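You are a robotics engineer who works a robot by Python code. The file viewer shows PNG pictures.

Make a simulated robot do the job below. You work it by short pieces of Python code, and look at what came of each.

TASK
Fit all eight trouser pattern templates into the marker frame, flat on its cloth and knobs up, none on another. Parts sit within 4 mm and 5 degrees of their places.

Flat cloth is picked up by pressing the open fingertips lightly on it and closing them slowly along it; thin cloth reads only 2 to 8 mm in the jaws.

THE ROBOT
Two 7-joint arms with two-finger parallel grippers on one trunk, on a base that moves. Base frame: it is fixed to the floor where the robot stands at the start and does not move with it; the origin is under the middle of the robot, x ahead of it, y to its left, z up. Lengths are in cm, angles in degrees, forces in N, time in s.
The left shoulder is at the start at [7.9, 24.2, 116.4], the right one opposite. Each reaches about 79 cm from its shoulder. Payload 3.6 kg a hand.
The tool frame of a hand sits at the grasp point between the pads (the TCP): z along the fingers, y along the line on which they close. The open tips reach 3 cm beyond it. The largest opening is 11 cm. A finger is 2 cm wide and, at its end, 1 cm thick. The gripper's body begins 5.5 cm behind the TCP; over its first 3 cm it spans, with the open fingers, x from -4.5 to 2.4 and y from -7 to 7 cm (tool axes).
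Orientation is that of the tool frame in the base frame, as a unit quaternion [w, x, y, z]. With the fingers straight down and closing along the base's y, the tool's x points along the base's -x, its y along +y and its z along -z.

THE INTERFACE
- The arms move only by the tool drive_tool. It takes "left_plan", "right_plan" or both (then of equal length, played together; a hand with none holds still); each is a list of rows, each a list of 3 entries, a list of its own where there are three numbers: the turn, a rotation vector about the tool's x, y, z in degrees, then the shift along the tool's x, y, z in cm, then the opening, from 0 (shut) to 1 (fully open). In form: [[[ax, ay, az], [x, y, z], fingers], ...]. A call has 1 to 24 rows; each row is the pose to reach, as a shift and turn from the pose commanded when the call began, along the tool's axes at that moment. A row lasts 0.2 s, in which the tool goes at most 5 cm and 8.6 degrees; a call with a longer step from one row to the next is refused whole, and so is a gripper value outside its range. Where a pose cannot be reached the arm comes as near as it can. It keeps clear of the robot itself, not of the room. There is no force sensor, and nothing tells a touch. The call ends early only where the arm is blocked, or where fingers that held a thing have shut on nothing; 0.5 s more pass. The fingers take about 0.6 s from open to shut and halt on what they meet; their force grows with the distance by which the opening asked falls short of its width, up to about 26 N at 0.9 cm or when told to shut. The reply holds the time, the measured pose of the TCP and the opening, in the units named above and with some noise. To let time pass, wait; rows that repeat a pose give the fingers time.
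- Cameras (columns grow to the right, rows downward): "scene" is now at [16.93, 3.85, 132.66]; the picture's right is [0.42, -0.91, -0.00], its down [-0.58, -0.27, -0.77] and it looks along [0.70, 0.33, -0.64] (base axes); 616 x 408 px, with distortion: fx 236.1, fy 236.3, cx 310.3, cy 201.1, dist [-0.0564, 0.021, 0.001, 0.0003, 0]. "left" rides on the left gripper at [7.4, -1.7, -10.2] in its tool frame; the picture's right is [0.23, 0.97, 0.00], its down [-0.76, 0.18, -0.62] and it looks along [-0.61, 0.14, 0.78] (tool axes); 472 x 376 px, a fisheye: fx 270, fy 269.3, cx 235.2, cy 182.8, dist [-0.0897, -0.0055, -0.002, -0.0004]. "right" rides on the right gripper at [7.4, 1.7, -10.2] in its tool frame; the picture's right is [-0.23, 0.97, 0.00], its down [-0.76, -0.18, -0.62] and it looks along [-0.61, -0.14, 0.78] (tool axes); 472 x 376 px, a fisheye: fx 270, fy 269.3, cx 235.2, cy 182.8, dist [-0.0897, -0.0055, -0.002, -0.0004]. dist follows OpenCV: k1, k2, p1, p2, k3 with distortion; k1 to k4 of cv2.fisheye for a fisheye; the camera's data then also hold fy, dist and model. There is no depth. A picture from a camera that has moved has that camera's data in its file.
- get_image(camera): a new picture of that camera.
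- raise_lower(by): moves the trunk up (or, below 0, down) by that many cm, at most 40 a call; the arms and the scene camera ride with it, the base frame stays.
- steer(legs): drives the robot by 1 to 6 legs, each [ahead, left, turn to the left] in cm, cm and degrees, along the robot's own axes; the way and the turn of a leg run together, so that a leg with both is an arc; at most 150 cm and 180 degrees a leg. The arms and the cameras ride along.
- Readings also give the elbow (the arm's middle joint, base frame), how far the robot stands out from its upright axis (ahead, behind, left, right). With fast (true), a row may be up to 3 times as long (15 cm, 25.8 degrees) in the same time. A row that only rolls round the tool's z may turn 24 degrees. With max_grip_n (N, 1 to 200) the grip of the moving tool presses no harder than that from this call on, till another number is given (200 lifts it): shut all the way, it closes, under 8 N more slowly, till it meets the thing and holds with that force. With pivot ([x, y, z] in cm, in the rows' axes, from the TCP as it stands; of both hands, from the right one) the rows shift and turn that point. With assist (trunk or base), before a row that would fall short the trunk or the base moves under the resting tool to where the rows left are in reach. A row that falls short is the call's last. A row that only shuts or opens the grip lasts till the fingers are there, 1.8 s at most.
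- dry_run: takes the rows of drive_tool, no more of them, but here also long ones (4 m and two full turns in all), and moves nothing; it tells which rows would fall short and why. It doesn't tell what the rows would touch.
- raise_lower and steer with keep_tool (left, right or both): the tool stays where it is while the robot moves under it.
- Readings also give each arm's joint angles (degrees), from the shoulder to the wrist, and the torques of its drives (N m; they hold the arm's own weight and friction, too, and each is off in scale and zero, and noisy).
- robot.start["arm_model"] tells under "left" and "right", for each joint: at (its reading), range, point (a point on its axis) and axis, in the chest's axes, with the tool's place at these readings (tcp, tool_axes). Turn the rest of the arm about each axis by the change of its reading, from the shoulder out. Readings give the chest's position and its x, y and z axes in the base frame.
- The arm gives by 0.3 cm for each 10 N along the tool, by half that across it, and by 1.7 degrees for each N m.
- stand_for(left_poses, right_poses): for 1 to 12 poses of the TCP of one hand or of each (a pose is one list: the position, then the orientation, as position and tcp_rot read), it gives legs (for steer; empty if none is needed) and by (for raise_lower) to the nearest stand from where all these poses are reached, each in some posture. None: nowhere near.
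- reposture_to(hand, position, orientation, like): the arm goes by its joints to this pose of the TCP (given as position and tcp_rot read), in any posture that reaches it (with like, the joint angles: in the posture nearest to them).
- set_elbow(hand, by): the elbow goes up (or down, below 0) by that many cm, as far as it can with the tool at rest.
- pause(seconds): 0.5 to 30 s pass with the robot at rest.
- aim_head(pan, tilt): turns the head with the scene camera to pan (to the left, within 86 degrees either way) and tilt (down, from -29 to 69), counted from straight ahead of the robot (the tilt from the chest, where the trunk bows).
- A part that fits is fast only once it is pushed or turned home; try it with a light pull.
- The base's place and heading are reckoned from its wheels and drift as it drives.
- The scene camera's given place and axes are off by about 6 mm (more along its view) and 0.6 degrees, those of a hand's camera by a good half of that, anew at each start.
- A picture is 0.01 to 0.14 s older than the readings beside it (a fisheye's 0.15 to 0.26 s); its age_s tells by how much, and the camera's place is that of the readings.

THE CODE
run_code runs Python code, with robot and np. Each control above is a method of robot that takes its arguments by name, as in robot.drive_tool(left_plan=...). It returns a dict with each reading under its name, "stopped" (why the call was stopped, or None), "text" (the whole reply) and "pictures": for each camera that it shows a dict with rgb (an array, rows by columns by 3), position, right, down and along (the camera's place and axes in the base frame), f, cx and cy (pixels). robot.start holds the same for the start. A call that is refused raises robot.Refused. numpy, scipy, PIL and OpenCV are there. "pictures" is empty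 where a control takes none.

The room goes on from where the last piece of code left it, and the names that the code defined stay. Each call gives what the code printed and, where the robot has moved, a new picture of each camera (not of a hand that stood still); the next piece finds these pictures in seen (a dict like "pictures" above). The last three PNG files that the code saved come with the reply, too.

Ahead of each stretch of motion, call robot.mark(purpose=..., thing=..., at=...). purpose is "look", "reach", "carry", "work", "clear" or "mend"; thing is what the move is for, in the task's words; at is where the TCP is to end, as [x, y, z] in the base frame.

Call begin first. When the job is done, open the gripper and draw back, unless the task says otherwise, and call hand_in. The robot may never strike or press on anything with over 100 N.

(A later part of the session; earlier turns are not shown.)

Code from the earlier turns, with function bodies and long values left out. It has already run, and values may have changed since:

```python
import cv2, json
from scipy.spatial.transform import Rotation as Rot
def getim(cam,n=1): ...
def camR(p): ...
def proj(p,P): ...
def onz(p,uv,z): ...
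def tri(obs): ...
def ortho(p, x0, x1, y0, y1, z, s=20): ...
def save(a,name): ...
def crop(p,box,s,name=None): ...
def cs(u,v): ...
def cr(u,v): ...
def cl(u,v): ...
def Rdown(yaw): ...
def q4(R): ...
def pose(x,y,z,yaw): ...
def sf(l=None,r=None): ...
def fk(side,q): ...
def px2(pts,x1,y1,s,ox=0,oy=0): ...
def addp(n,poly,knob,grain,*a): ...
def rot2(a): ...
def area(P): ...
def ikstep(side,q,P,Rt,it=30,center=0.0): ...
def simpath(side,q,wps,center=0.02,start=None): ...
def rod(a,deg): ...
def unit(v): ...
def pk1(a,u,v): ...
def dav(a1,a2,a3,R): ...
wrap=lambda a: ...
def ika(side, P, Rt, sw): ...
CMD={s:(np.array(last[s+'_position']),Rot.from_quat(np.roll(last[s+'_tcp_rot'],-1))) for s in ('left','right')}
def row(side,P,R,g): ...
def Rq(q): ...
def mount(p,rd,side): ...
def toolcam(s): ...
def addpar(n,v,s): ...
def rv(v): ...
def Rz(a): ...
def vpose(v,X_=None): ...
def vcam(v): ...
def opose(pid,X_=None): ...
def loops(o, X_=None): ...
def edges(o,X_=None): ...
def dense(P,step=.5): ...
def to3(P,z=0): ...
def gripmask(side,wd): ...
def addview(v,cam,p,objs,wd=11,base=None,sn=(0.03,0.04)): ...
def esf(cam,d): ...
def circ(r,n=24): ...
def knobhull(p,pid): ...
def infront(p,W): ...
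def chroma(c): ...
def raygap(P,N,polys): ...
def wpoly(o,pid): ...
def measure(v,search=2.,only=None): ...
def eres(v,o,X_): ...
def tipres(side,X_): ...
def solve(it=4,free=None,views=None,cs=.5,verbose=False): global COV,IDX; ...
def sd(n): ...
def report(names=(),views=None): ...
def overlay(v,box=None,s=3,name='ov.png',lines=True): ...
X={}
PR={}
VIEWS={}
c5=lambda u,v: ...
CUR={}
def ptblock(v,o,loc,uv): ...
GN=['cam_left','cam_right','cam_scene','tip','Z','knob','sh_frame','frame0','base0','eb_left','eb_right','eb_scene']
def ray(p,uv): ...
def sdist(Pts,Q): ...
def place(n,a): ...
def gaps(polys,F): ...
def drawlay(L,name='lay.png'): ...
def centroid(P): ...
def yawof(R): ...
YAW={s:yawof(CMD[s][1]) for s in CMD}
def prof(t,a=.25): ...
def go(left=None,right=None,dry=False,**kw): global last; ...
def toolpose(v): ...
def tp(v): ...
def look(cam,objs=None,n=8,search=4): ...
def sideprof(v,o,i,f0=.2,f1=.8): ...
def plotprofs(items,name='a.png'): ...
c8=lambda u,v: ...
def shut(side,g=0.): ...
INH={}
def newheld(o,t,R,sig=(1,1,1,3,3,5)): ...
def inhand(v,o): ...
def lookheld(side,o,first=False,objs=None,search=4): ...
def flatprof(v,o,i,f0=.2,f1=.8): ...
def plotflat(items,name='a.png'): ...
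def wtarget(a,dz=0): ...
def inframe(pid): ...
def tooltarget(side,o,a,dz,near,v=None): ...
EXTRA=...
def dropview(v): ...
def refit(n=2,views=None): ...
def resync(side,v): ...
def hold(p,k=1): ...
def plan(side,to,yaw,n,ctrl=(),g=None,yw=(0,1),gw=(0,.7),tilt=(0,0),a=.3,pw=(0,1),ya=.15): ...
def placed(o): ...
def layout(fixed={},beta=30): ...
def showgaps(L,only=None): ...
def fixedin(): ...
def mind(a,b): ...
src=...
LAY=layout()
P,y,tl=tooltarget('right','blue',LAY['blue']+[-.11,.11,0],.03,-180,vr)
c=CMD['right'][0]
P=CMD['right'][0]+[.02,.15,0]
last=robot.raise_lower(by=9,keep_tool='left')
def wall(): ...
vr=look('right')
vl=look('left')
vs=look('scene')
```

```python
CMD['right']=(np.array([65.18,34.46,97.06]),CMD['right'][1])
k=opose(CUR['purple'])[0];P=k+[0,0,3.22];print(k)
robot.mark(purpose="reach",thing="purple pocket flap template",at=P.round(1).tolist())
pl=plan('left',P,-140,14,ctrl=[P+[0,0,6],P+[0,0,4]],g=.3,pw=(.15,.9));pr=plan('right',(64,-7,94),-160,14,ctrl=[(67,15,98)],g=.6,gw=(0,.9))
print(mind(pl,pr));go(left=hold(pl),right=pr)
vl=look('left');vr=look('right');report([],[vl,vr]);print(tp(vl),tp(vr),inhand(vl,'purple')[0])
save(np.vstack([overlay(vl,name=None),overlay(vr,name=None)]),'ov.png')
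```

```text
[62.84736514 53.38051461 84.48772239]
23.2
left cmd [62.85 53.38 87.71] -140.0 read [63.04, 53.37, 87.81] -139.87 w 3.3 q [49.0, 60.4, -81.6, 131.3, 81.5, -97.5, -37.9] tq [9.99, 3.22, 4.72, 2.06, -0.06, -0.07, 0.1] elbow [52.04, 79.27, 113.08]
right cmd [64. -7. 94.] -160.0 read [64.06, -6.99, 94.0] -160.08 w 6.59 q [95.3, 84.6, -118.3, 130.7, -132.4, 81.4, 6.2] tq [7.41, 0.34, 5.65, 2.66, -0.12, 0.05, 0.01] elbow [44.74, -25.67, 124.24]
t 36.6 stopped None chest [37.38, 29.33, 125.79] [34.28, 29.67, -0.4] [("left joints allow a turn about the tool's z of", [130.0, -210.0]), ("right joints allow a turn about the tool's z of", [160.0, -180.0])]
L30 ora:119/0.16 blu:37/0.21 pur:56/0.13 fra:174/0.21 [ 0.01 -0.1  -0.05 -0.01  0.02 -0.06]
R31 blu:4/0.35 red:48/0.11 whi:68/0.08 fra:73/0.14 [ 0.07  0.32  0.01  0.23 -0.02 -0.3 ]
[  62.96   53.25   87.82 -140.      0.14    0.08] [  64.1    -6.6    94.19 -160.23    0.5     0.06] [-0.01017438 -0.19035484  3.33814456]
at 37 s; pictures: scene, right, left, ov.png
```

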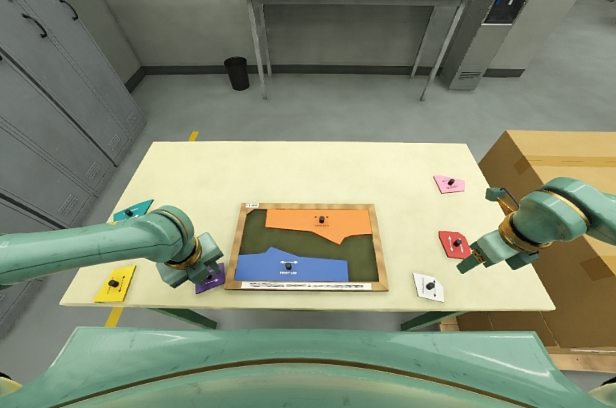

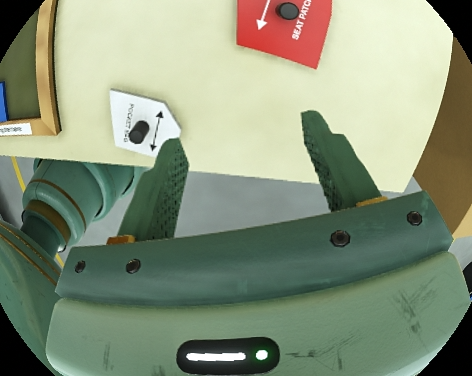

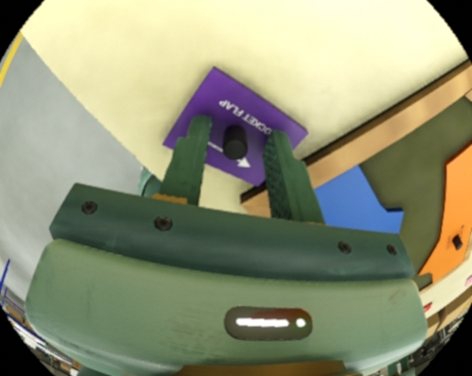

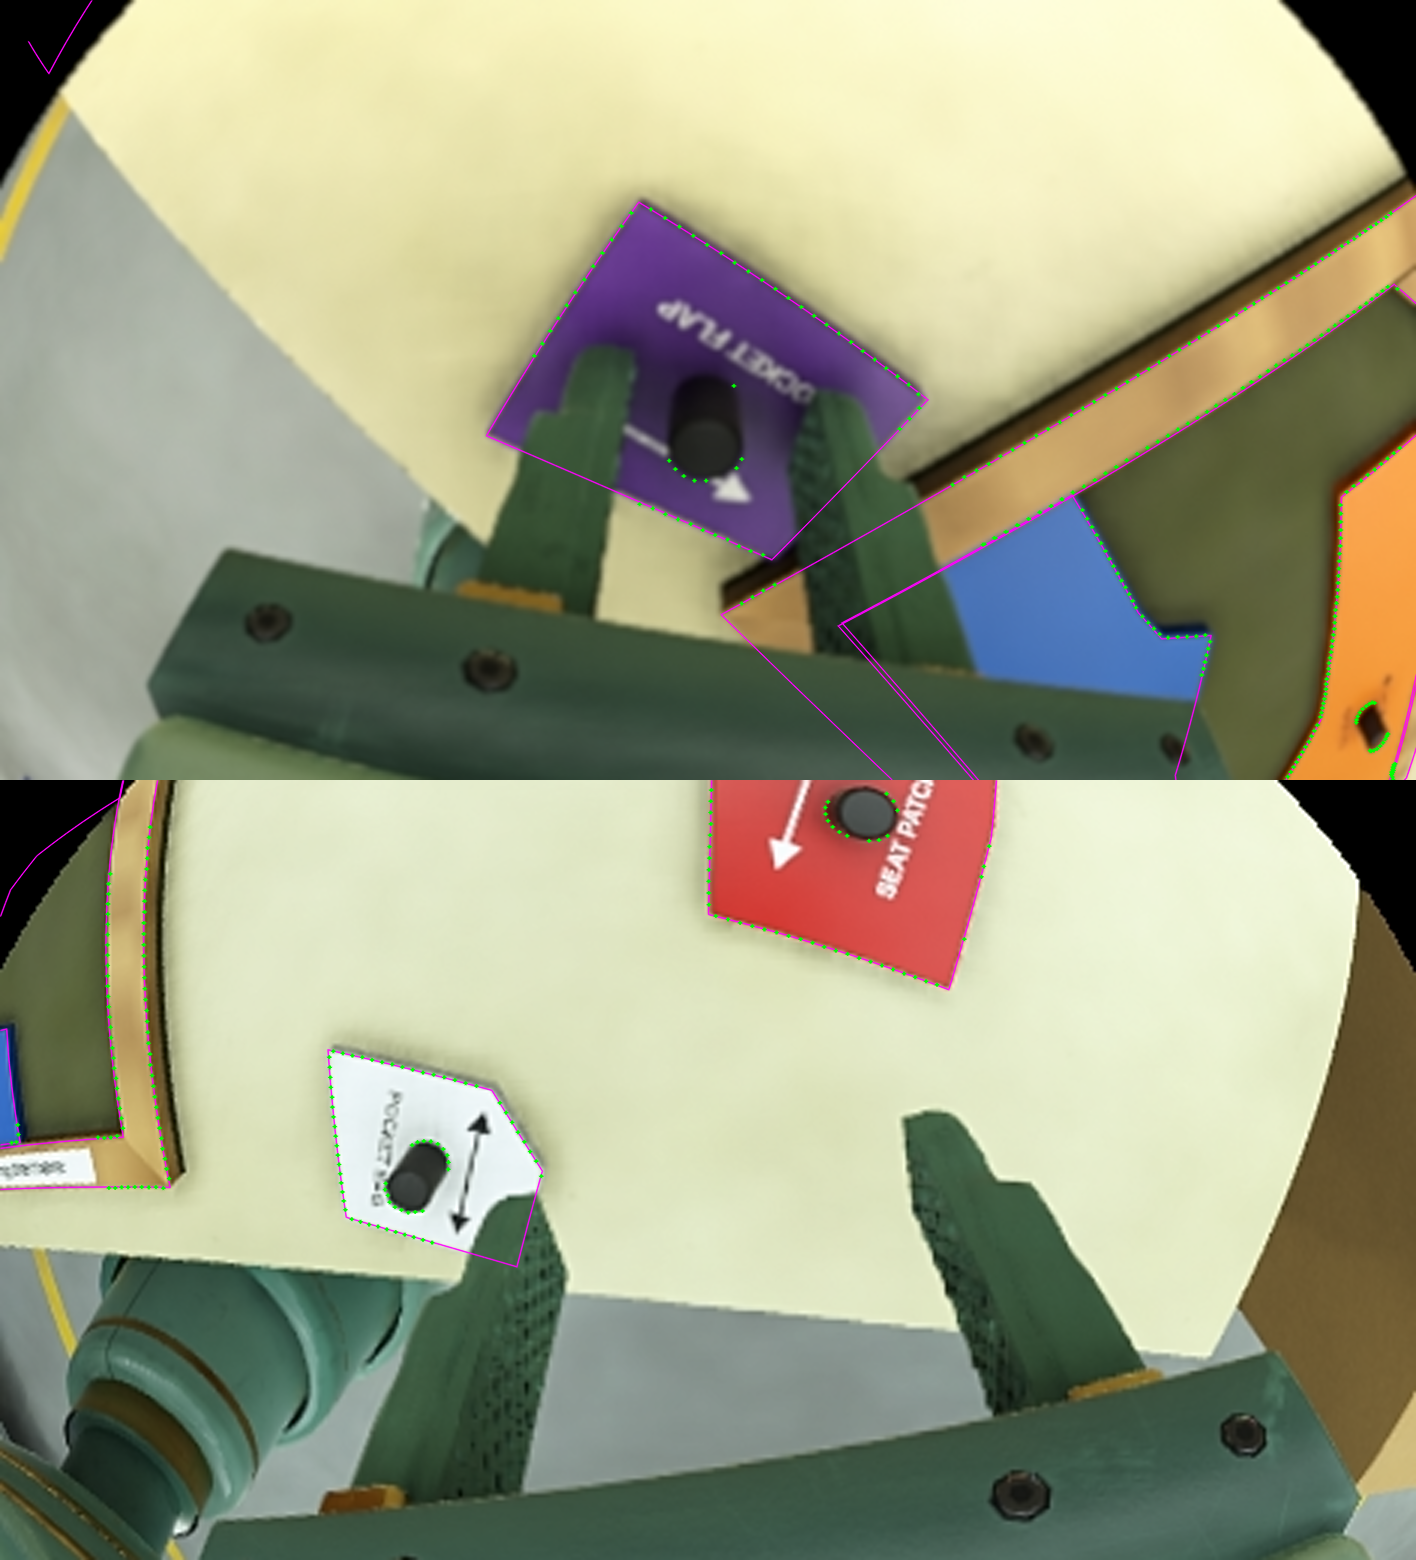

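```python
PR['vn_'+vr]=(np.zeros(6),np.array([.4]*3+[.5]*3))
def grab(side,o,v,depth=3.17):
    t,R=toolpose(v);k=opose(CUR[o])[0];P=CMD[side][0]+k+[0,0,depth]-t
    return [(P,CMD[side][1],.2,YAW[side]),(P,CMD[side][1],0.,YAW[side])]
go(left=grab('left','purple',vl))
vl=lookheld('left','purple',True);vr=look('right');report([],[vr])
LAY=layout(fixedin());showgaps(LAY);print({n:LAY[n].round(2).tolist() for n in LAY})
P,y,tl=tooltarget('left','purple',LAY['purple']+[.4,0,0],.95,20);print(P,y,tl)
c=CMD['left'][0]
pl=hold(plan('left',P,y,23,ctrl=[c+[0,0,8],c*.8+P*.2+[3,0,4],c*.3+P*.7+[3,0,4],P+[0,0,4],P+[0,0,3]],yw=(.04,.98),ya=.1,a=.2))
go(left=pl,dry=True)
```

```text
left cmd [62.71 53.53 87.54] -140.0 read [62.91, 53.42, 87.55] -139.87 w 1.28 q [48.6, 60.8, -81.6, 131.3, 80.9, -96.9, -38.4] tq [8.69, 3.78, 3.79, 1.37, 0.02, -0.21, 0.09] elbow [52.16, 79.34, 113.29]
t 37.3 stopped None chest [37.49, 29.45, 125.94] [34.28, 29.66, -0.4] [("left joints allow a turn about the tool's z of", [130.0, -210.0])]
L32 ora:119/0.13 blu:42/0.09 pur:51/0.11 fra:171/0.19 [ 0.04  0.02 -0.04 -0.02 -0.01 -0.01]
purple_h16 [62.775 53.425 84.487  0.011  0.01   0.444] +- [0.035 0.039 0.027 0.193 0.181 1.838]
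tool [  62.81   53.43   87.7  -139.92    0.19   -0.02] in hand [-0.04 -0.02  3.22] [140.37   0.03  -0.18]
R33 red:61/0.08 whi:70/0.12 fra:70/0.13 [ 0.06  0.07 -0.1   0.05 -0.04 -0.02]
{'ora-fra': 0.01, 'ora-tea': 0.15, 'ora-yel': 0.15, 'ora-pin': 0.17, 'ora-red': 0.21, 'ora-whi': 0.22, 'blu-fra': 0.02, 'blu-tea': 0.22, 'blu-yel': 0.21, 'blu-pur': 0.25, 'blu-pin': 0.24, 'blu-red': 0.16, 'tea-fra': 0.07, 'tea-pur': 0.12, 'tea-pin': 0.14, 'yel-pin': 0.14, 'yel-red': 0.15, 'pur-fra': 0.06, 'red-fra': 0.07, 'red-whi': 0.15, 'whi-fra': 0.09}
{'orange': [6.14, -3.82, -17.63], 'blue': [-6.74, 4.32, -144.23], 'teal': [-1.46, -12.35, 152.89], 'yellow': [0.61, 5.21, 80.74], 'purple': [-7.2, -13.55, 163.0], 'pink': [-1.02, -2.51, -12.33], 'red': [0.17, 13.19, -80.84], 'white': [6.57, 14.18, 103.83]}
[65.15099613 16.58905525 89.07231886] 22.493303827570344 [-0.16298508  0.07827853]
DRY every row is in reach
left [[62.7, 53.5, 87.8, -140.0, 0.0], [62.7, 53.5, 88.5, -137.7, 0.0], [62.9, 53.2, 89.7, -131.6, 0.0], [63.2, 52.2, 91.1, -123.3, 0.0], [63.7, 50.3, 92.0, -115.0, 0.0], [64.2, 48.1, 92.4, -106.6, 0.0], [64.6, 45.8, 92.6, -98.3, 0.0], [64.9, 43.6, 92.7, -89.9, 0.0], [65.2, 41.3, 92.7, -81.6, 0.0], [65.4, 39.1, 92.7, -73.2, 0.0], [65.6, 36.8, 92.7, -64.8, 0.0], [65.7, 34.5, 92.7, -56.5, 0.0], [65.8, 32.3, 92.7, -48.1, 0.0], [65.9, 30.0, 92.6, -39.8, 0.0], [65.9, 27.7, 92.6, -31.4, 0.0], [65.8, 25.4, 92.5, -23.1, 0.0], [65.7, 23.2, 92.4, -14.7, 0.0], [65.6, 20.9, 92.2, -6.4, 0.0], [65.4, 18.8, 91.8, 2.0, 0.0], [65.2, 17.2, 91.1, 10.3, 0.0], [65.2, 16.6, 90.1, 17.9, 0.0], [65.2, 16.6, 89.3, 21.9, 0.0], [65.2, 16.6, 89.1, 22.5, 0.0], [65.2, 16.6, 89.1, 22.5, 0.0]]
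at 37 s; pictures: scene, left
```

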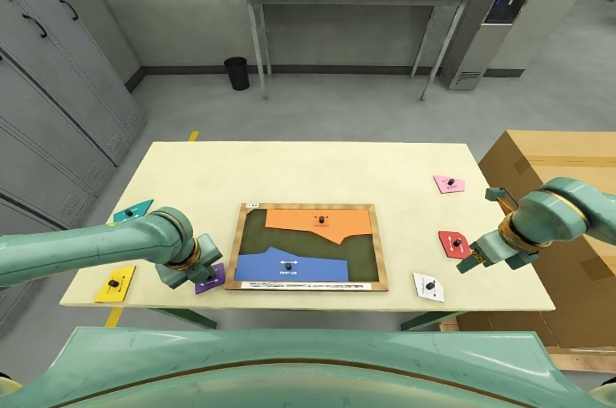

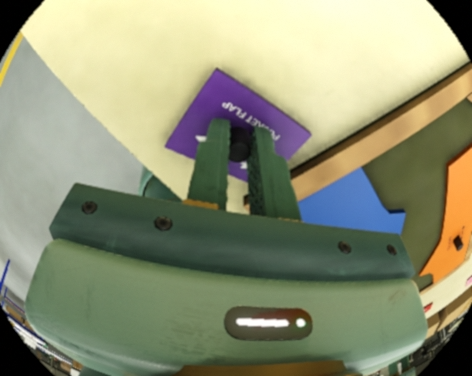

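```python
def status(o):
    a=inframe(CUR[o]);a[2]=LAY[o][2]+wrap(a[2]-LAY[o][2]);L=fixedin();L[o]=a;Z=X['Z']
    print(o,'at',a.round(2),'off',(a-LAY[o]).round(2),'height',(opose(CUR[o])[0][2]-Z[0]-Z[1]-Z[3]).round(2));showgaps(L,o)
robot.mark(purpose="carry",thing="purple pocket flap template",at=P.round(1).tolist())
go(left=pl)
if not last['stopped']:
    vl=lookheld('left','purple');status('purple');overlay(vl)
```

```text
left cmd [65.15 16.59 89.07] 22.49 read [65.28, 16.59, 89.07] 22.37 w 1.28 q [66.7, -9.7, -95.7, 84.3, 95.2, -105.0, 151.8] tq [14.52, -3.37, 5.98, 1.59, -0.07, 0.06, 0.04] elbow [66.0, 45.5, 110.98]
t 42.2 stopped None chest [37.47, 29.42, 125.7] [34.28, 29.67, -0.4] [("left joints allow a turn about the tool's z of", [320.0, -20.0])]
L34 blu:100/0.27 yel:16/0.19 pur:46/0.12 whi:18/0.08 fra:174/0.12 [-0.03  0.02  0.14 -0.02 -0.02  0.15]
purple_h17 [ 65.342  16.632  85.817  -0.085   0.044 162.848] +- [0.04  0.033 0.077 0.644 0.728 1.731]
tool [65.25 16.62 89.18 22.45 -0.12  0.11] in hand [-0.1  -0.02  3.36] [140.4    0.05  -0.05]
purple at [ -6.64 -13.49 163.  ] off [ 0.56  0.05 -0.01] height 0.91
{'blu-pur': 0.19, 'pur-fra': 0.15}
at 42 s; pictures: scene, left, ov.png
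```

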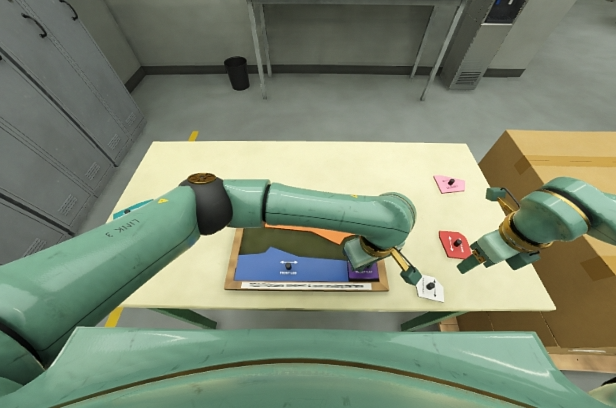

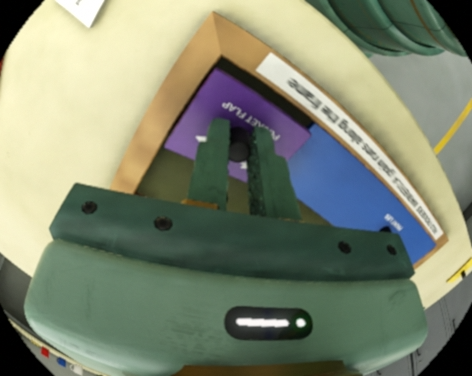

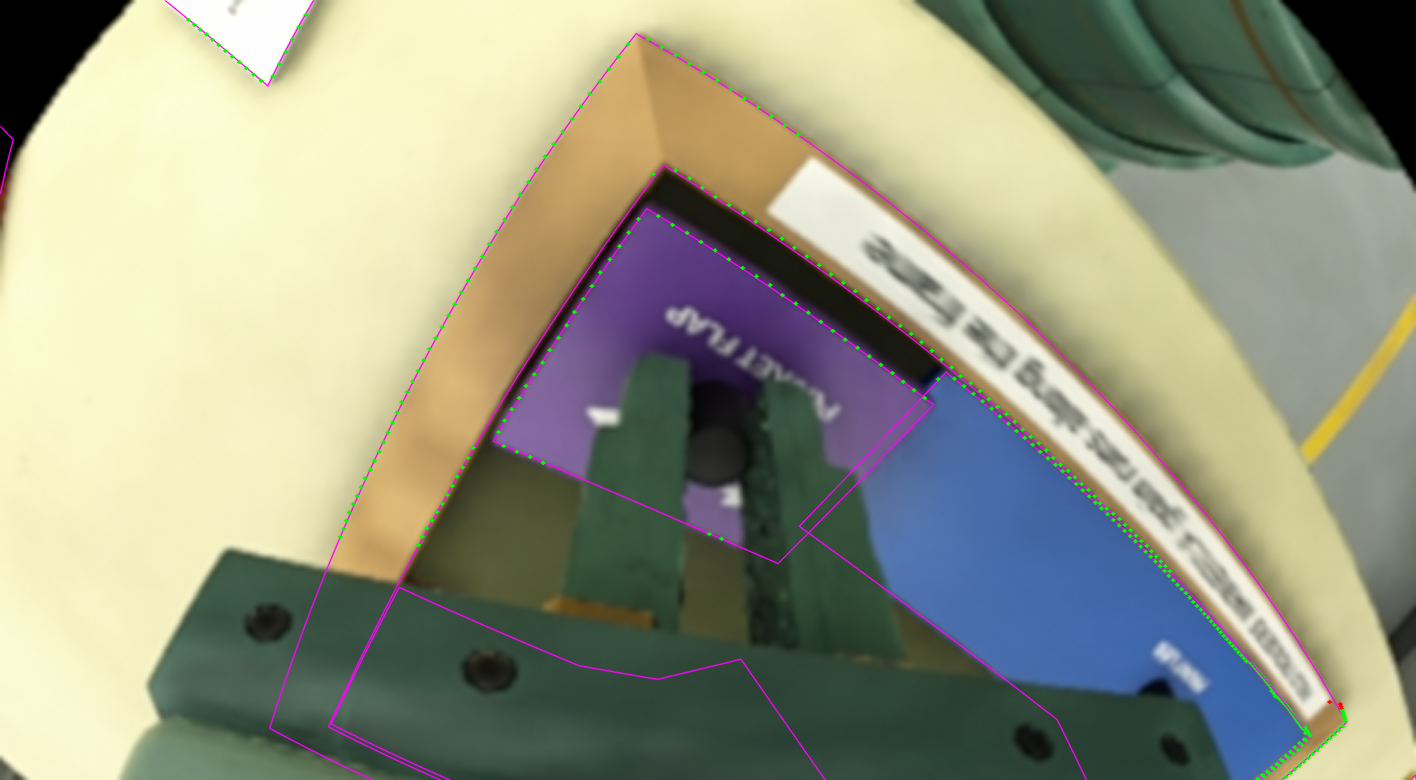

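```python
FIRST={'purple':'L32'}
def tie(v,o):
    v0=FIRST[o]
    def f(X_):
        t,R=inhand(v,o);t0,R0=inhand(v0,o);return np.r_[(t-t0)/[.08,.04,.02],np.degrees(cv2.Rodrigues(R@R0.T@rv([0,0,10]))[0].ravel()-[0,0,np.radians(10)])/[.3,.4,1.5]]
    EXTRA.append((f,['vn_'+v,'vn_'+v0,VIEWS[v]['objs'][o],VIEWS[v0]['objs'][o]],1.,4))
def lookheld(side,o,first=False,objs=None,search=4):
    v=look(side,objs,search=0)
    if first: t,R=opose(CUR[o]);pid=newheld(o,t,R,(1,1,.02,.2,.2,5));FIRST[o]=v
    else: t,R=toolpose(v);pid=newheld(o,t+R@INH[o][0],R@INH[o][1],(1,1,.5,2,2,5))
    VIEWS[v]['objs'][o]=pid
    if not first: tie(v,o)
    for s in(search,2): measure(v,s);solve(3,free=['vn_'+v,pid],views=[v],cs=1.5)
    measure(v,1.5);solve(3)
    INH[o]=inhand(v,o);report([pid],[v]);print('tool',tp(v),'in hand',INH[o][0].round(2),(Rot.from_matrix(Rdown(0).as_matrix()@INH[o][1])).as_euler('ZYX',degrees=True).round(2))
    return v
PR[CUR['purple']][1][:]=(1,1,.5,2,2,5);tie(vl,'purple');solve(3);INH['purple']=inhand(vl,'purple');status('purple')
P1,y,tl=tooltarget('left','purple',LAY['purple']+[.4,.05,0],.1,20,vl)
P,y,tl=tooltarget('left','purple',LAY['purple']+[-.12,0,0],.04,20,vl);print(P,y,tl)
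robot.mark(purpose="carry",thing="purple pocket flap template",at=P.round(1).tolist())
go(left=hold(plan('left',P,y,5,ctrl=[P1],a=.4,tilt=tl*.5)))
vl=lookheld('left','purple');status('purple');crop(VIEWS[vl]['p'],(0,0,472,260),3,'l.png')
```

```text
purple at [ -6.68 -13.5  162.96] off [ 0.52  0.05 -0.04] height 1.03
{'blu-pur': 0.2, 'pur-fra': 0.14}
[64.48055753 16.54841166 88.07947888] 22.53129513229686 [-0.05594273 -0.53080678]
left cmd [64.48 16.55 88.08] 22.53 read [64.58, 16.44, 88.08] 22.6 w 1.28 q [65.7, -9.9, -96.8, 84.6, 93.3, -104.3, 152.8] tq [12.88, -4.41, 4.89, 2.02, 0.75, 0.31, 0.16] elbow [65.52, 45.36, 110.18]
t 43.5 stopped None chest [37.51, 29.41, 125.7] [34.29, 29.67, -0.4] [("left joints allow a turn about the tool's z of", [320.0, -20.0])]
L35 blu:97/0.29 yel:15/0.10 pur:50/0.17 whi:20/0.10 fra:185/0.12 [-0.02  0.01 -0.   -0.09  0.02  0.12]
purple_h18 [ 64.802  16.729  84.848  -0.098  -0.01  163.173] +- [0.032 0.031 0.04  0.329 0.368 1.634]
tool [64.68 16.71 88.13 22.83 -0.1  -0.39] in hand [-0.1  -0.01  3.29] [140.34  -0.36   0.11]
purple at [ -7.18 -13.4  163.32] off [0.02 0.15 0.32] height -0.07
{'blu-pur': 0.11, 'pur-fra': 0.06}
at 44 s; pictures: scene, left, l.png
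```

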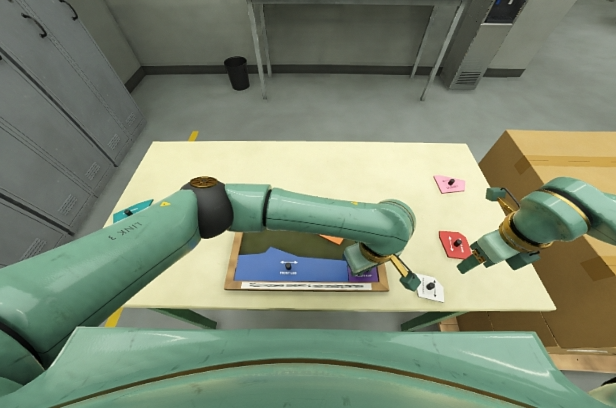

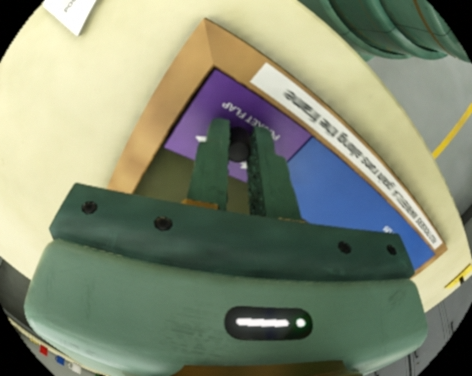

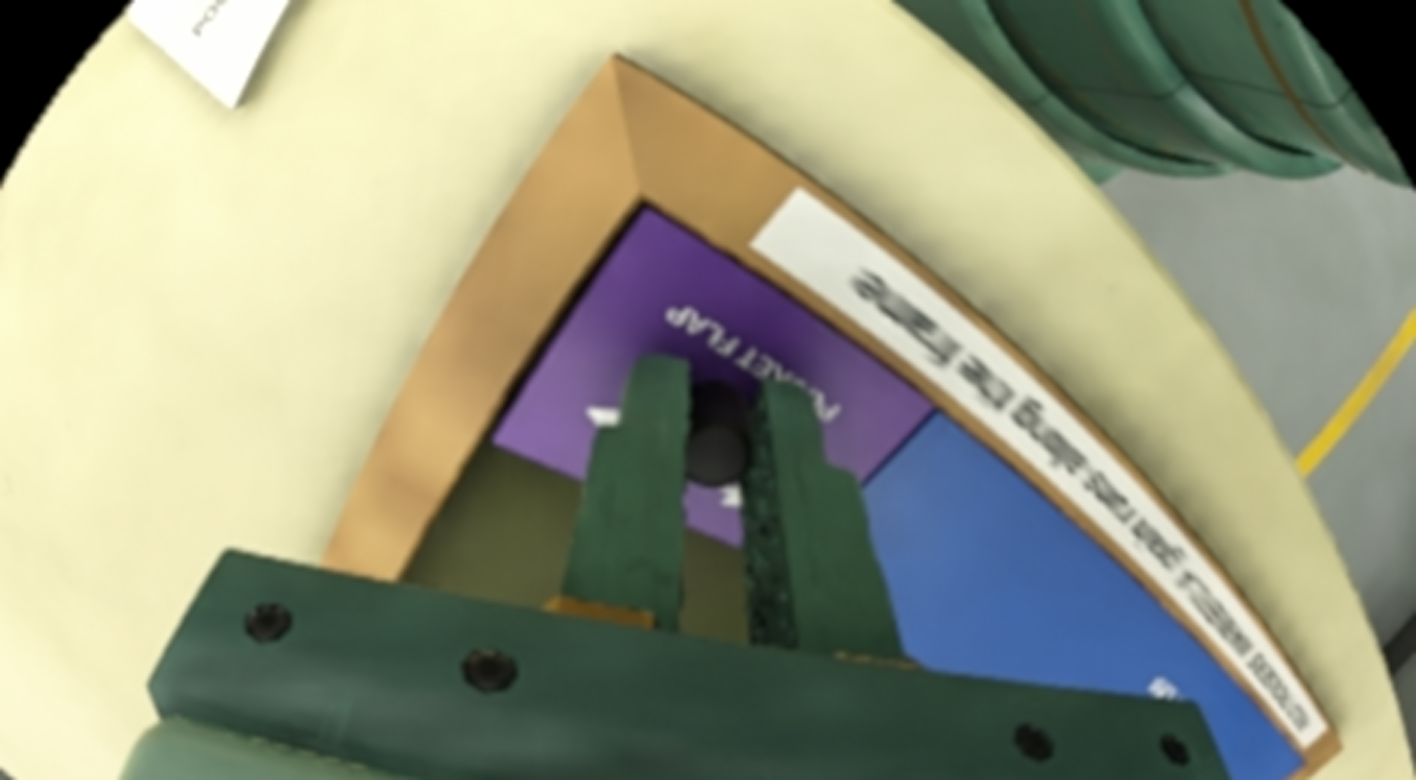

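```python
robot.mark(purpose="clear",thing="purple pocket flap template",at=[64.6,16.6,88.1])
go(left=shut('left',.28));placed('purple')
kt=opose(CUR['teal'])[0];kw=opose(CUR['white'])[0];c=CMD['left'][0];P=kw+[0,0,3.2];print(kt,kw)
pl=plan('left',kt+[0,0,11],-122,23,ctrl=[c+[0,0,10],c+[0,2,8],(74,55,97)],g=.6,gw=(.3,.7),pw=(0,.95),yw=(.1,1),ya=.12,a=.22)
pr=plan('right',P,-135,23,ctrl=[P+[0,0,6.5],P+[0,0,4]],g=.3,pw=(.3,.8),yw=(.3,.7),gw=(.3,.6))
print(mind(pl,pr),np.array([a[0] for a in pl[:6]]).round(1))
robot.mark(purpose="reach",thing="white pocket bag template",at=P.round(1).tolist())
if go(left=hold(pl),right=pr):
    vl=look('left');vr=look('right');vs=look('scene');report([],[vl,vr,vs]);print(tp(vl),tp(vr),inhand(vr,'white')[0],fixedin())
    save(np.vstack([overlay(vl,name=None),overlay(vr,name=None)]),'ov.png')
```

```text
left cmd [64.48 16.55 88.08] 22.53 read [64.57, 16.55, 88.02] 22.49 w 3.07 q [65.6, -9.9, -97.0, 84.7, 93.2, -104.2, 153.0] tq [14.2, -4.09, 5.94, 1.18, 0.03, -0.05, 0.08] elbow [65.38, 45.17, 110.3]
t 44.1 stopped None chest [37.47, 29.41, 125.69] [34.28, 29.67, -0.4] [("left joints allow a turn about the tool's z of", [320.0, -20.0])]
[80.0987213  80.61750658 84.49281867] [60.79966695  1.49398453 84.49281867]
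23.6 [[64.5 16.6 88.5]
 [64.5 16.6 89.8]
 [64.5 16.9 91.9]
 [64.9 18.7 94.3]
 [65.7 22.3 95.5]
 [66.7 26.3 96. ]]
left cmd [80.1  80.62 95.49] -122.0 read [80.08, 80.71, 95.48] -121.85 w 6.61 q [53.8, 67.6, -53.0, 79.5, 108.0, -103.0, -82.1] tq [14.36, 5.69, 6.07, 0.43, -0.17, -0.09, 0.1] elbow [51.24, 81.52, 117.72]
right cmd [60.8   1.49 87.69] -135.0 read [60.83, 1.47, 87.78] -135.08 w 3.26 q [86.3, 66.4, -126.5, 134.4, -147.5, 73.7, 12.9] tq [9.52, 1.63, 4.32, 3.58, -0.07, 0.02, 0.02] elbow [53.68, -22.22, 121.44]
t 49.0 stopped None chest [37.47, 29.44, 125.66] [34.28, 29.67, -0.4] [("left joints allow a turn about the tool's z of", [90.0, -250.0]), ("right joints allow a turn about the tool's z of", [170.0, -190.0])]
L36 tea:111/0.15 [-0.06 -0.21 -0.15 -0.1   0.06  0.2 ]
R37 pur:11/0.12 red:74/0.17 whi:55/0.15 fra:47/0.15 [ 0.11  0.08  0.01  0.06 -0.   -0.06]
S38 ora:65/0.17 tea:36/0.12 yel:46/0.13 pur:46/0.17 pin:43/0.11 red:10/0.15 whi:13/0.13 fra:236/0.08 [ 0.01  0.   -0.02  0.   -0.   -0.01]
[  80.04   80.53   95.43 -121.62    0.06    0.07] [  60.79    1.68   87.86 -135.02    0.28    0.06] [-0.16877396  0.14143152  3.36247363] {'orange': array([  6.16041777,  -3.82097989, -17.62555127]), 'blue': array([  -6.73707664,    4.32272865, -144.19525176]), 'purple': array([ -7.21800542, -13.42885776, 163.43464643])}
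at 49 s; pictures: scene, right, left, ov.png
```

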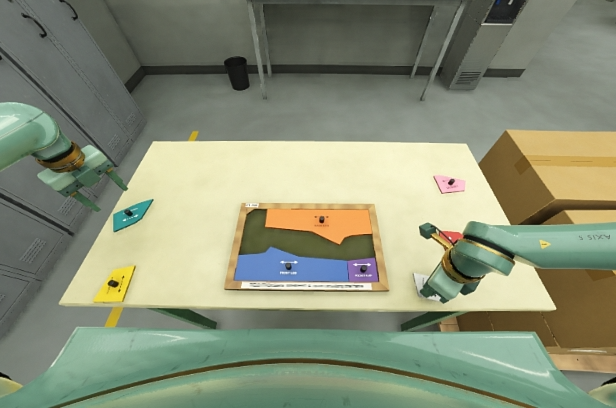

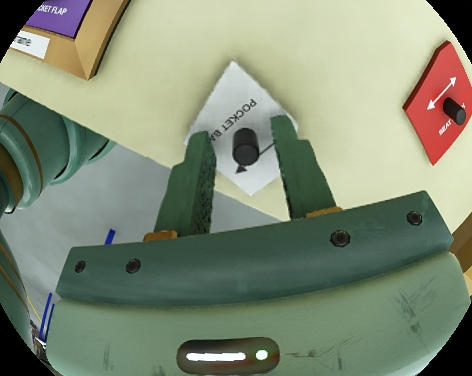

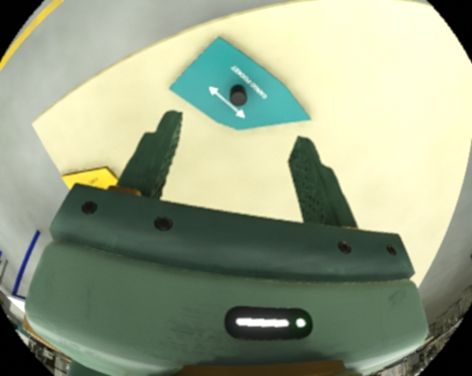

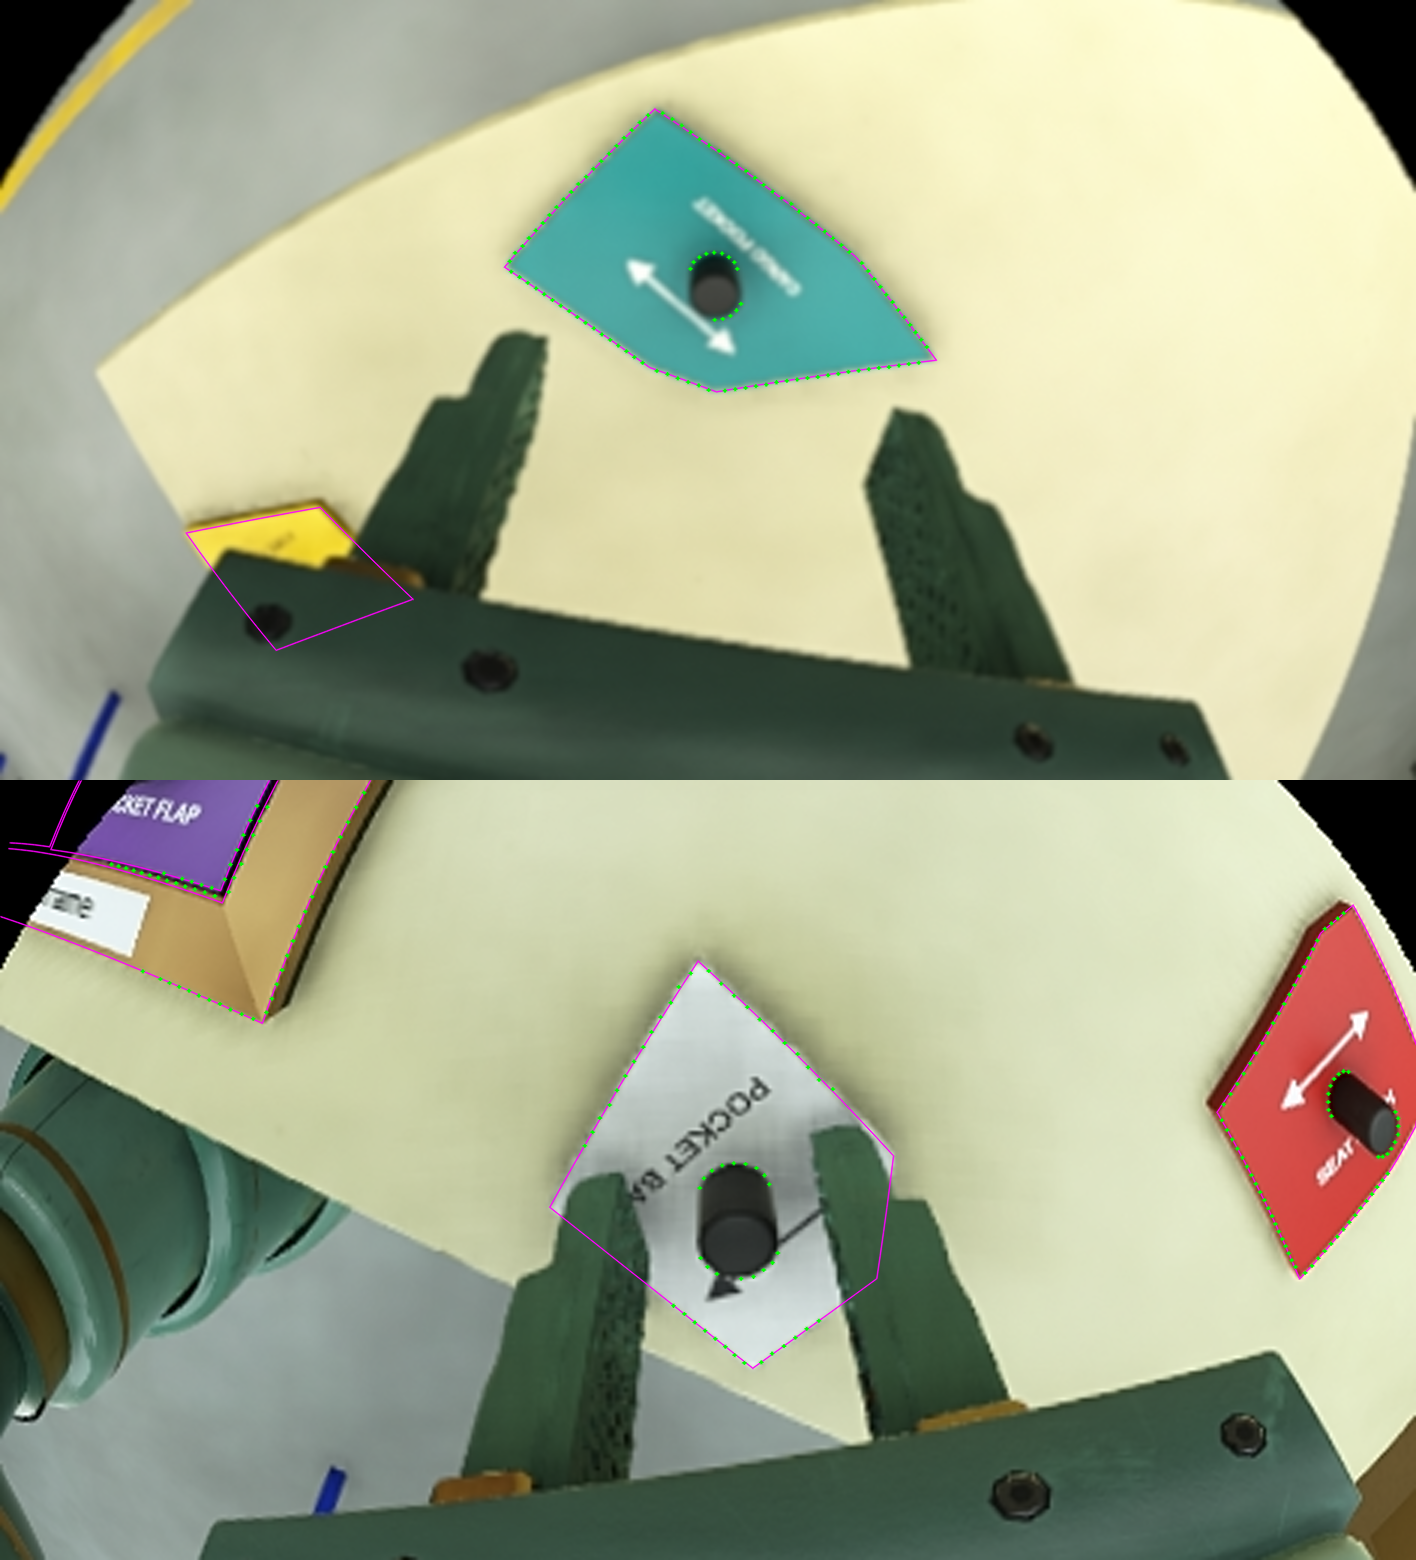

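```python
go(right=grab('right','white',vr))
vr=lookheld('right','white',True)
LAY=layout(fixedin());showgaps(LAY)
P,y,tl=tooltarget('right','white',LAY['white']+[-.45,-.05,0],.95,-30);print(P,y,tl)
c=CMD['right'][0];kt=opose(CUR['teal'])[0]
pr=hold(plan('right',P,y,19,ctrl=[c+[0,0,8],c*.8+P*.2+[0,0,4.5],c*.3+P*.7+[0,0,4],P+[0,0,4],P+[0,0,3]],yw=(.05,.92),a=.25))
pl=plan('left',CMD['left'][0]+kt+[0,0,3.2]-toolpose(vl)[0],YAW['left'],19,g=.3,pw=(.2,.7),gw=(.2,.6))
robot.mark(purpose="carry",thing="white pocket bag template",at=P.round(1).tolist())
if 1<last['right_gripper_width']<1.6 and go(left=pl,right=pr) and not last['stopped']:
    vr=lookheld('right','white');vl=look('left');status('white');print(inhand(vl,'teal')[0])
    save(np.vstack([overlay(vl,name=None),overlay(vr,name=None)]),'ov.png')
```

```text
right cmd [60.78  1.29 87.5 ] -135.0 read [60.76, 1.43, 87.7] -134.97 w 1.28 q [86.1, 66.7, -126.6, 134.3, -147.7, 73.4, 12.7] tq [8.9, 2.5, 3.74, 3.55, -0.06, 0.14, -0.03] elbow [53.5, -22.6, 121.54]
t 49.7 stopped None chest [37.47, 29.46, 125.66] [34.28, 29.67, -0.4] [("right joints allow a turn about the tool's z of", [170.0, -190.0])]
R39 pur:10/0.08 red:70/0.08 whi:38/0.25 fra:45/0.14 [ 0.05  0.12 -0.06 -0.01 -0.03  0.01]
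white_h20 [60.643  1.469 84.489  0.03  -0.035  0.626] +- [0.036 0.036 0.019 0.194 0.192 1.869]
tool [  60.7     1.52   87.72 -135.      0.14   -0.01] in hand [-0.08  0.01  3.23] [135.63  -0.03  -0.11]
{'ora-fra': 0.02, 'ora-tea': 0.11, 'ora-yel': 0.16, 'ora-pin': 0.17, 'ora-red': 0.23, 'ora-whi': 0.22, 'blu-fra': 0.04, 'blu-tea': 0.15, 'blu-yel': 0.22, 'blu-pur': 0.12, 'blu-pin': 0.27, 'blu-red': 0.16, 'tea-fra': 0.05, 'tea-pur': 0.11, 'tea-pin': 0.14, 'yel-pin': 0.13, 'yel-red': 0.15, 'pur-fra': 0.02, 'red-fra': 0.07, 'red-whi': 0.17, 'whi-fra': 0.11}
[78.1252075  44.28062631 89.10022114] -31.736843392399635 [-0.05387728  0.10031258]
left cmd [80.2  80.78 87.75] -122.0 read [80.31, 80.75, 87.65] -121.69 w 3.21 q [47.6, 61.6, -53.3, 70.7, 99.5, -91.7, -90.2] tq [14.24, 6.25, 5.76, 0.25, -0.04, -0.03, 0.05] elbow [52.13, 79.87, 114.22]
right cmd [78.13 44.28 89.1 ] -31.74 read [78.23, 44.19, 89.22] -31.69 w 1.28 q [84.6, -23.0, -116.3, 46.8, -104.3, 79.1, -100.5] tq [16.84, -0.71, 5.2, 0.03, -0.08, -0.08, 0.01] elbow [66.32, 19.82, 118.77]
t 53.8 stopped None chest [37.53, 29.51, 125.7] [34.28, 29.66, -0.4] [("left joints allow a turn about the tool's z of", [80.0, -260.0]), ("right joints allow a turn about the tool's z of", [280.0, -70.0])]
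R40 ora:69/0.08 blu:134/0.15 pur:38/0.25 red:25/0.14 whi:38/0.28 fra:100/0.16 [-0.09 -0.02  0.33 -0.02  0.22  0.03]
white_h21 [ 78.201  44.252  86.505   0.088  -0.169 103.848] +- [0.027 0.027 0.038 0.358 0.382 1.752]
tool [ 78.17  44.21  89.71 -31.61   0.35   0.08] in hand [-0.02  0.04  3.2 ] [135.46   0.32  -0.18]
white at [  6.15  14.17 104.01] off [-0.44 -0.04 -0.04] height 1.6
{'ora-whi': 0.18, 'whi-fra': 0.16}
[-0.0712742  -0.10462646  3.26583919]
at 54 s; pictures: scene, right, left, ov.png
```

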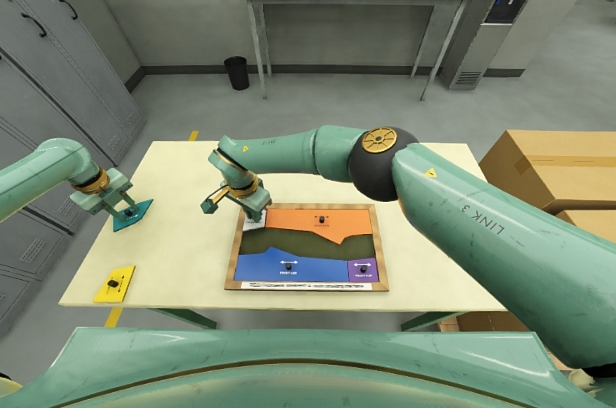

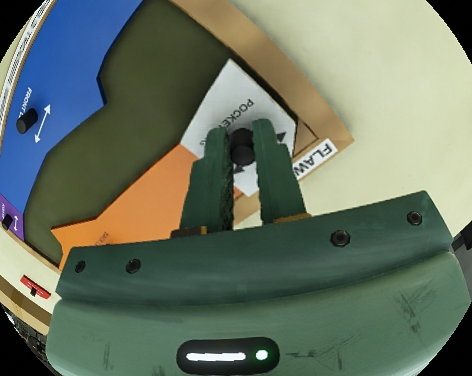

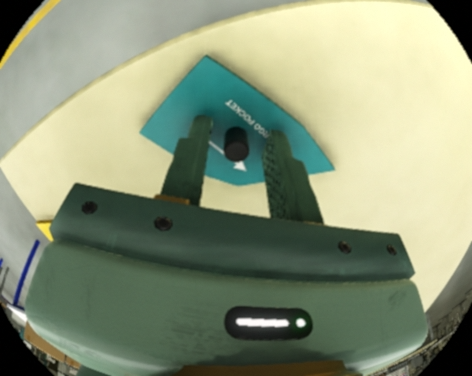

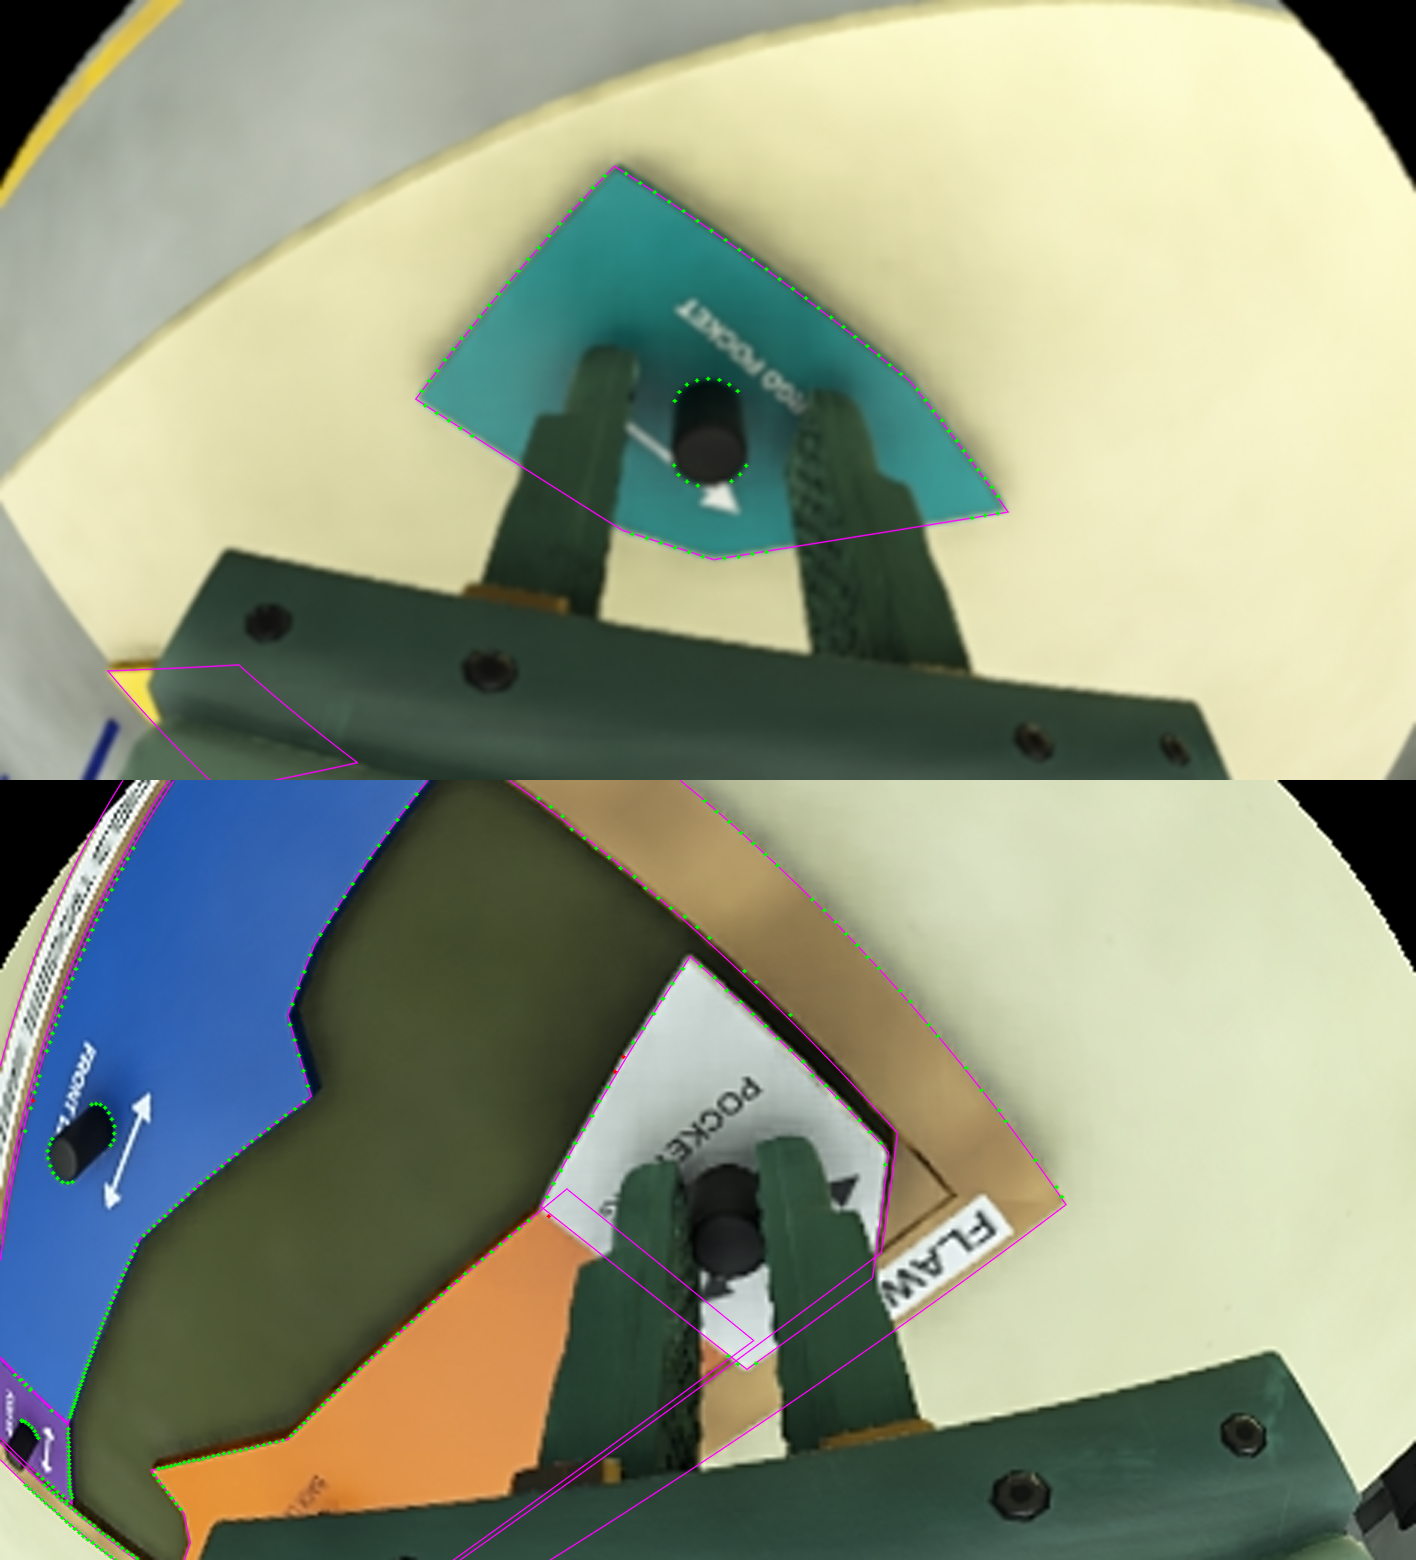

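```python
PR['vn_'+vr]=(np.zeros(6),np.array([.5]*3+[.5]*3))
robot.mark(purpose="reach",thing="teal cargo pocket template",at=CMD['left'][0].round(1).tolist())
go(left=grab('left','teal',vl))
vl=lookheld('left','teal',True);vr=lookheld('right','white');LAY=layout(fixedin());showgaps(LAY);status('white');print(last['right_position'])
```

```text
left cmd [80.07 80.78 87.66] -122.0 read [80.08, 80.62, 87.55] -121.85 w 1.26 q [47.2, 61.9, -53.2, 71.2, 99.6, -91.4, -90.2] tq [13.42, 6.74, 5.54, 0.42, -0.04, -0.08, 0.08] elbow [52.06, 79.77, 113.79]
t 54.5 stopped None chest [37.53, 29.49, 125.7] [34.28, 29.67, -0.4] [("left joints allow a turn about the tool's z of", [80.0, -260.0])]
L42 tea:72/0.11 [ 0.   -0.    0.02 -0.02  0.    0.  ]
teal_h22 [80.    80.825 84.484  0.021 -0.004 -0.197] +- [0.108 0.108 0.02  0.193 0.172 1.505]
tool [  80.03   80.83   87.67 -121.73    0.18    0.03] in hand [-0.03 -0.01  3.19] [121.53  -0.04  -0.16]
R43 ora:70/0.08 blu:127/0.17 pur:37/0.17 red:22/0.19 whi:38/0.26 fra:107/0.17 [-0.1  -0.   -0.    0.02  0.18 -0.01]
white_h23 [ 78.212  44.176  86.178   0.308   0.022 103.948] +- [0.026 0.026 0.037 0.343 0.371 1.656]
tool [ 78.16  44.18  89.4  -31.71   0.38   0.07] in hand [-0.06  0.01  3.22] [135.66   0.08  -0.03]
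{'ora-fra': 0.02, 'ora-tea': 0.11, 'ora-yel': 0.16, 'ora-pin': 0.18, 'ora-red': 0.24, 'ora-whi': 0.22, 'blu-fra': 0.05, 'blu-tea': 0.14, 'blu-yel': 0.22, 'blu-pur': 0.13, 'blu-pin': 0.27, 'blu-red': 0.16, 'tea-fra': 0.05, 'tea-pur': 0.12, 'tea-pin': 0.14, 'yel-pin': 0.13, 'yel-red': 0.15, 'pur-fra': -0.0, 'red-fra': 0.07, 'red-whi': 0.17, 'whi-fra': 0.11}
white at [  6.16  14.09 104.12] off [-0.44 -0.12  0.06] height 1.26
{'ora-whi': 0.1, 'whi-fra': 0.24}
[78.23, 44.15, 89.23]
at 55 s; pictures: scene, left
```

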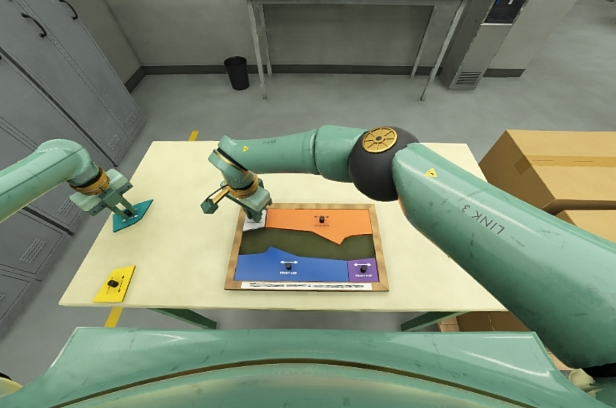

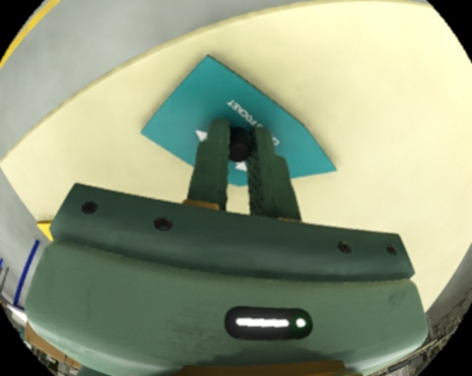

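```python
T=lambda side,o,off,dz,v:tooltarget(side,o,LAY[o]+off,dz,YAW[side],v)
Pa,_,_=T('right','white',[-.4,0,0],1.0,vr);Pb,_,_=T('right','white',[-.35,0,0],.1,vr);P,y,tl=T('right','white',[.2,0,0],.08,vr);print(P,y,tl)
robot.mark(purpose="carry",thing="white pocket bag template",at=P.round(1).tolist())
if go(right=hold(plan('right',P,y,6,ctrl=[Pa,Pb],a=.4,tilt=tl*.3),2)):
    vr=lookheld('right','white');status('white');crop(VIEWS[vr]['p'],(0,0,472,260),3,'r.png')
```

```text
[78.7614717  44.41241507 87.91603082] -31.79975452558807 [-0.30805301 -0.02151857]
right cmd [78.76 44.41 87.92] -31.8 read [78.84, 44.44, 88.14] -31.8 w 1.28 q [73.4, -23.2, -98.1, 39.6, -129.9, 89.6, -108.8] tq [17.17, -3.4, 4.27, 1.96, -0.16, -0.39, -0.01] elbow [64.78, 19.95, 115.23]
t 56.2 stopped None chest [37.4, 29.57, 125.89] [34.28, 29.67, -0.4] [("right joints allow a turn about the tool's z of", [280.0, -60.0])]
R44 ora:69/0.07 blu:97/0.07 pur:28/0.20 red:23/0.08 whi:37/0.20 fra:110/0.11 [-0.15 -0.05 -0.01  0.07  0.03  0.04]
white_h24 [ 78.704  44.389  84.932   0.293   0.11  103.887] +- [0.026 0.026 0.037 0.352 0.395 1.574]
tool [ 78.64  44.43  88.16 -31.74   0.21   0.12] in hand [-0.08 -0.01  3.23] [135.63  -0.08  -0.03]
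white at [  6.64  14.3  104.06] off [0.05 0.1  0.01] height 0.02
{'ora-whi': 0.32, 'whi-fra': 0.03}
at 56 s; pictures: scene, right, r.png
```

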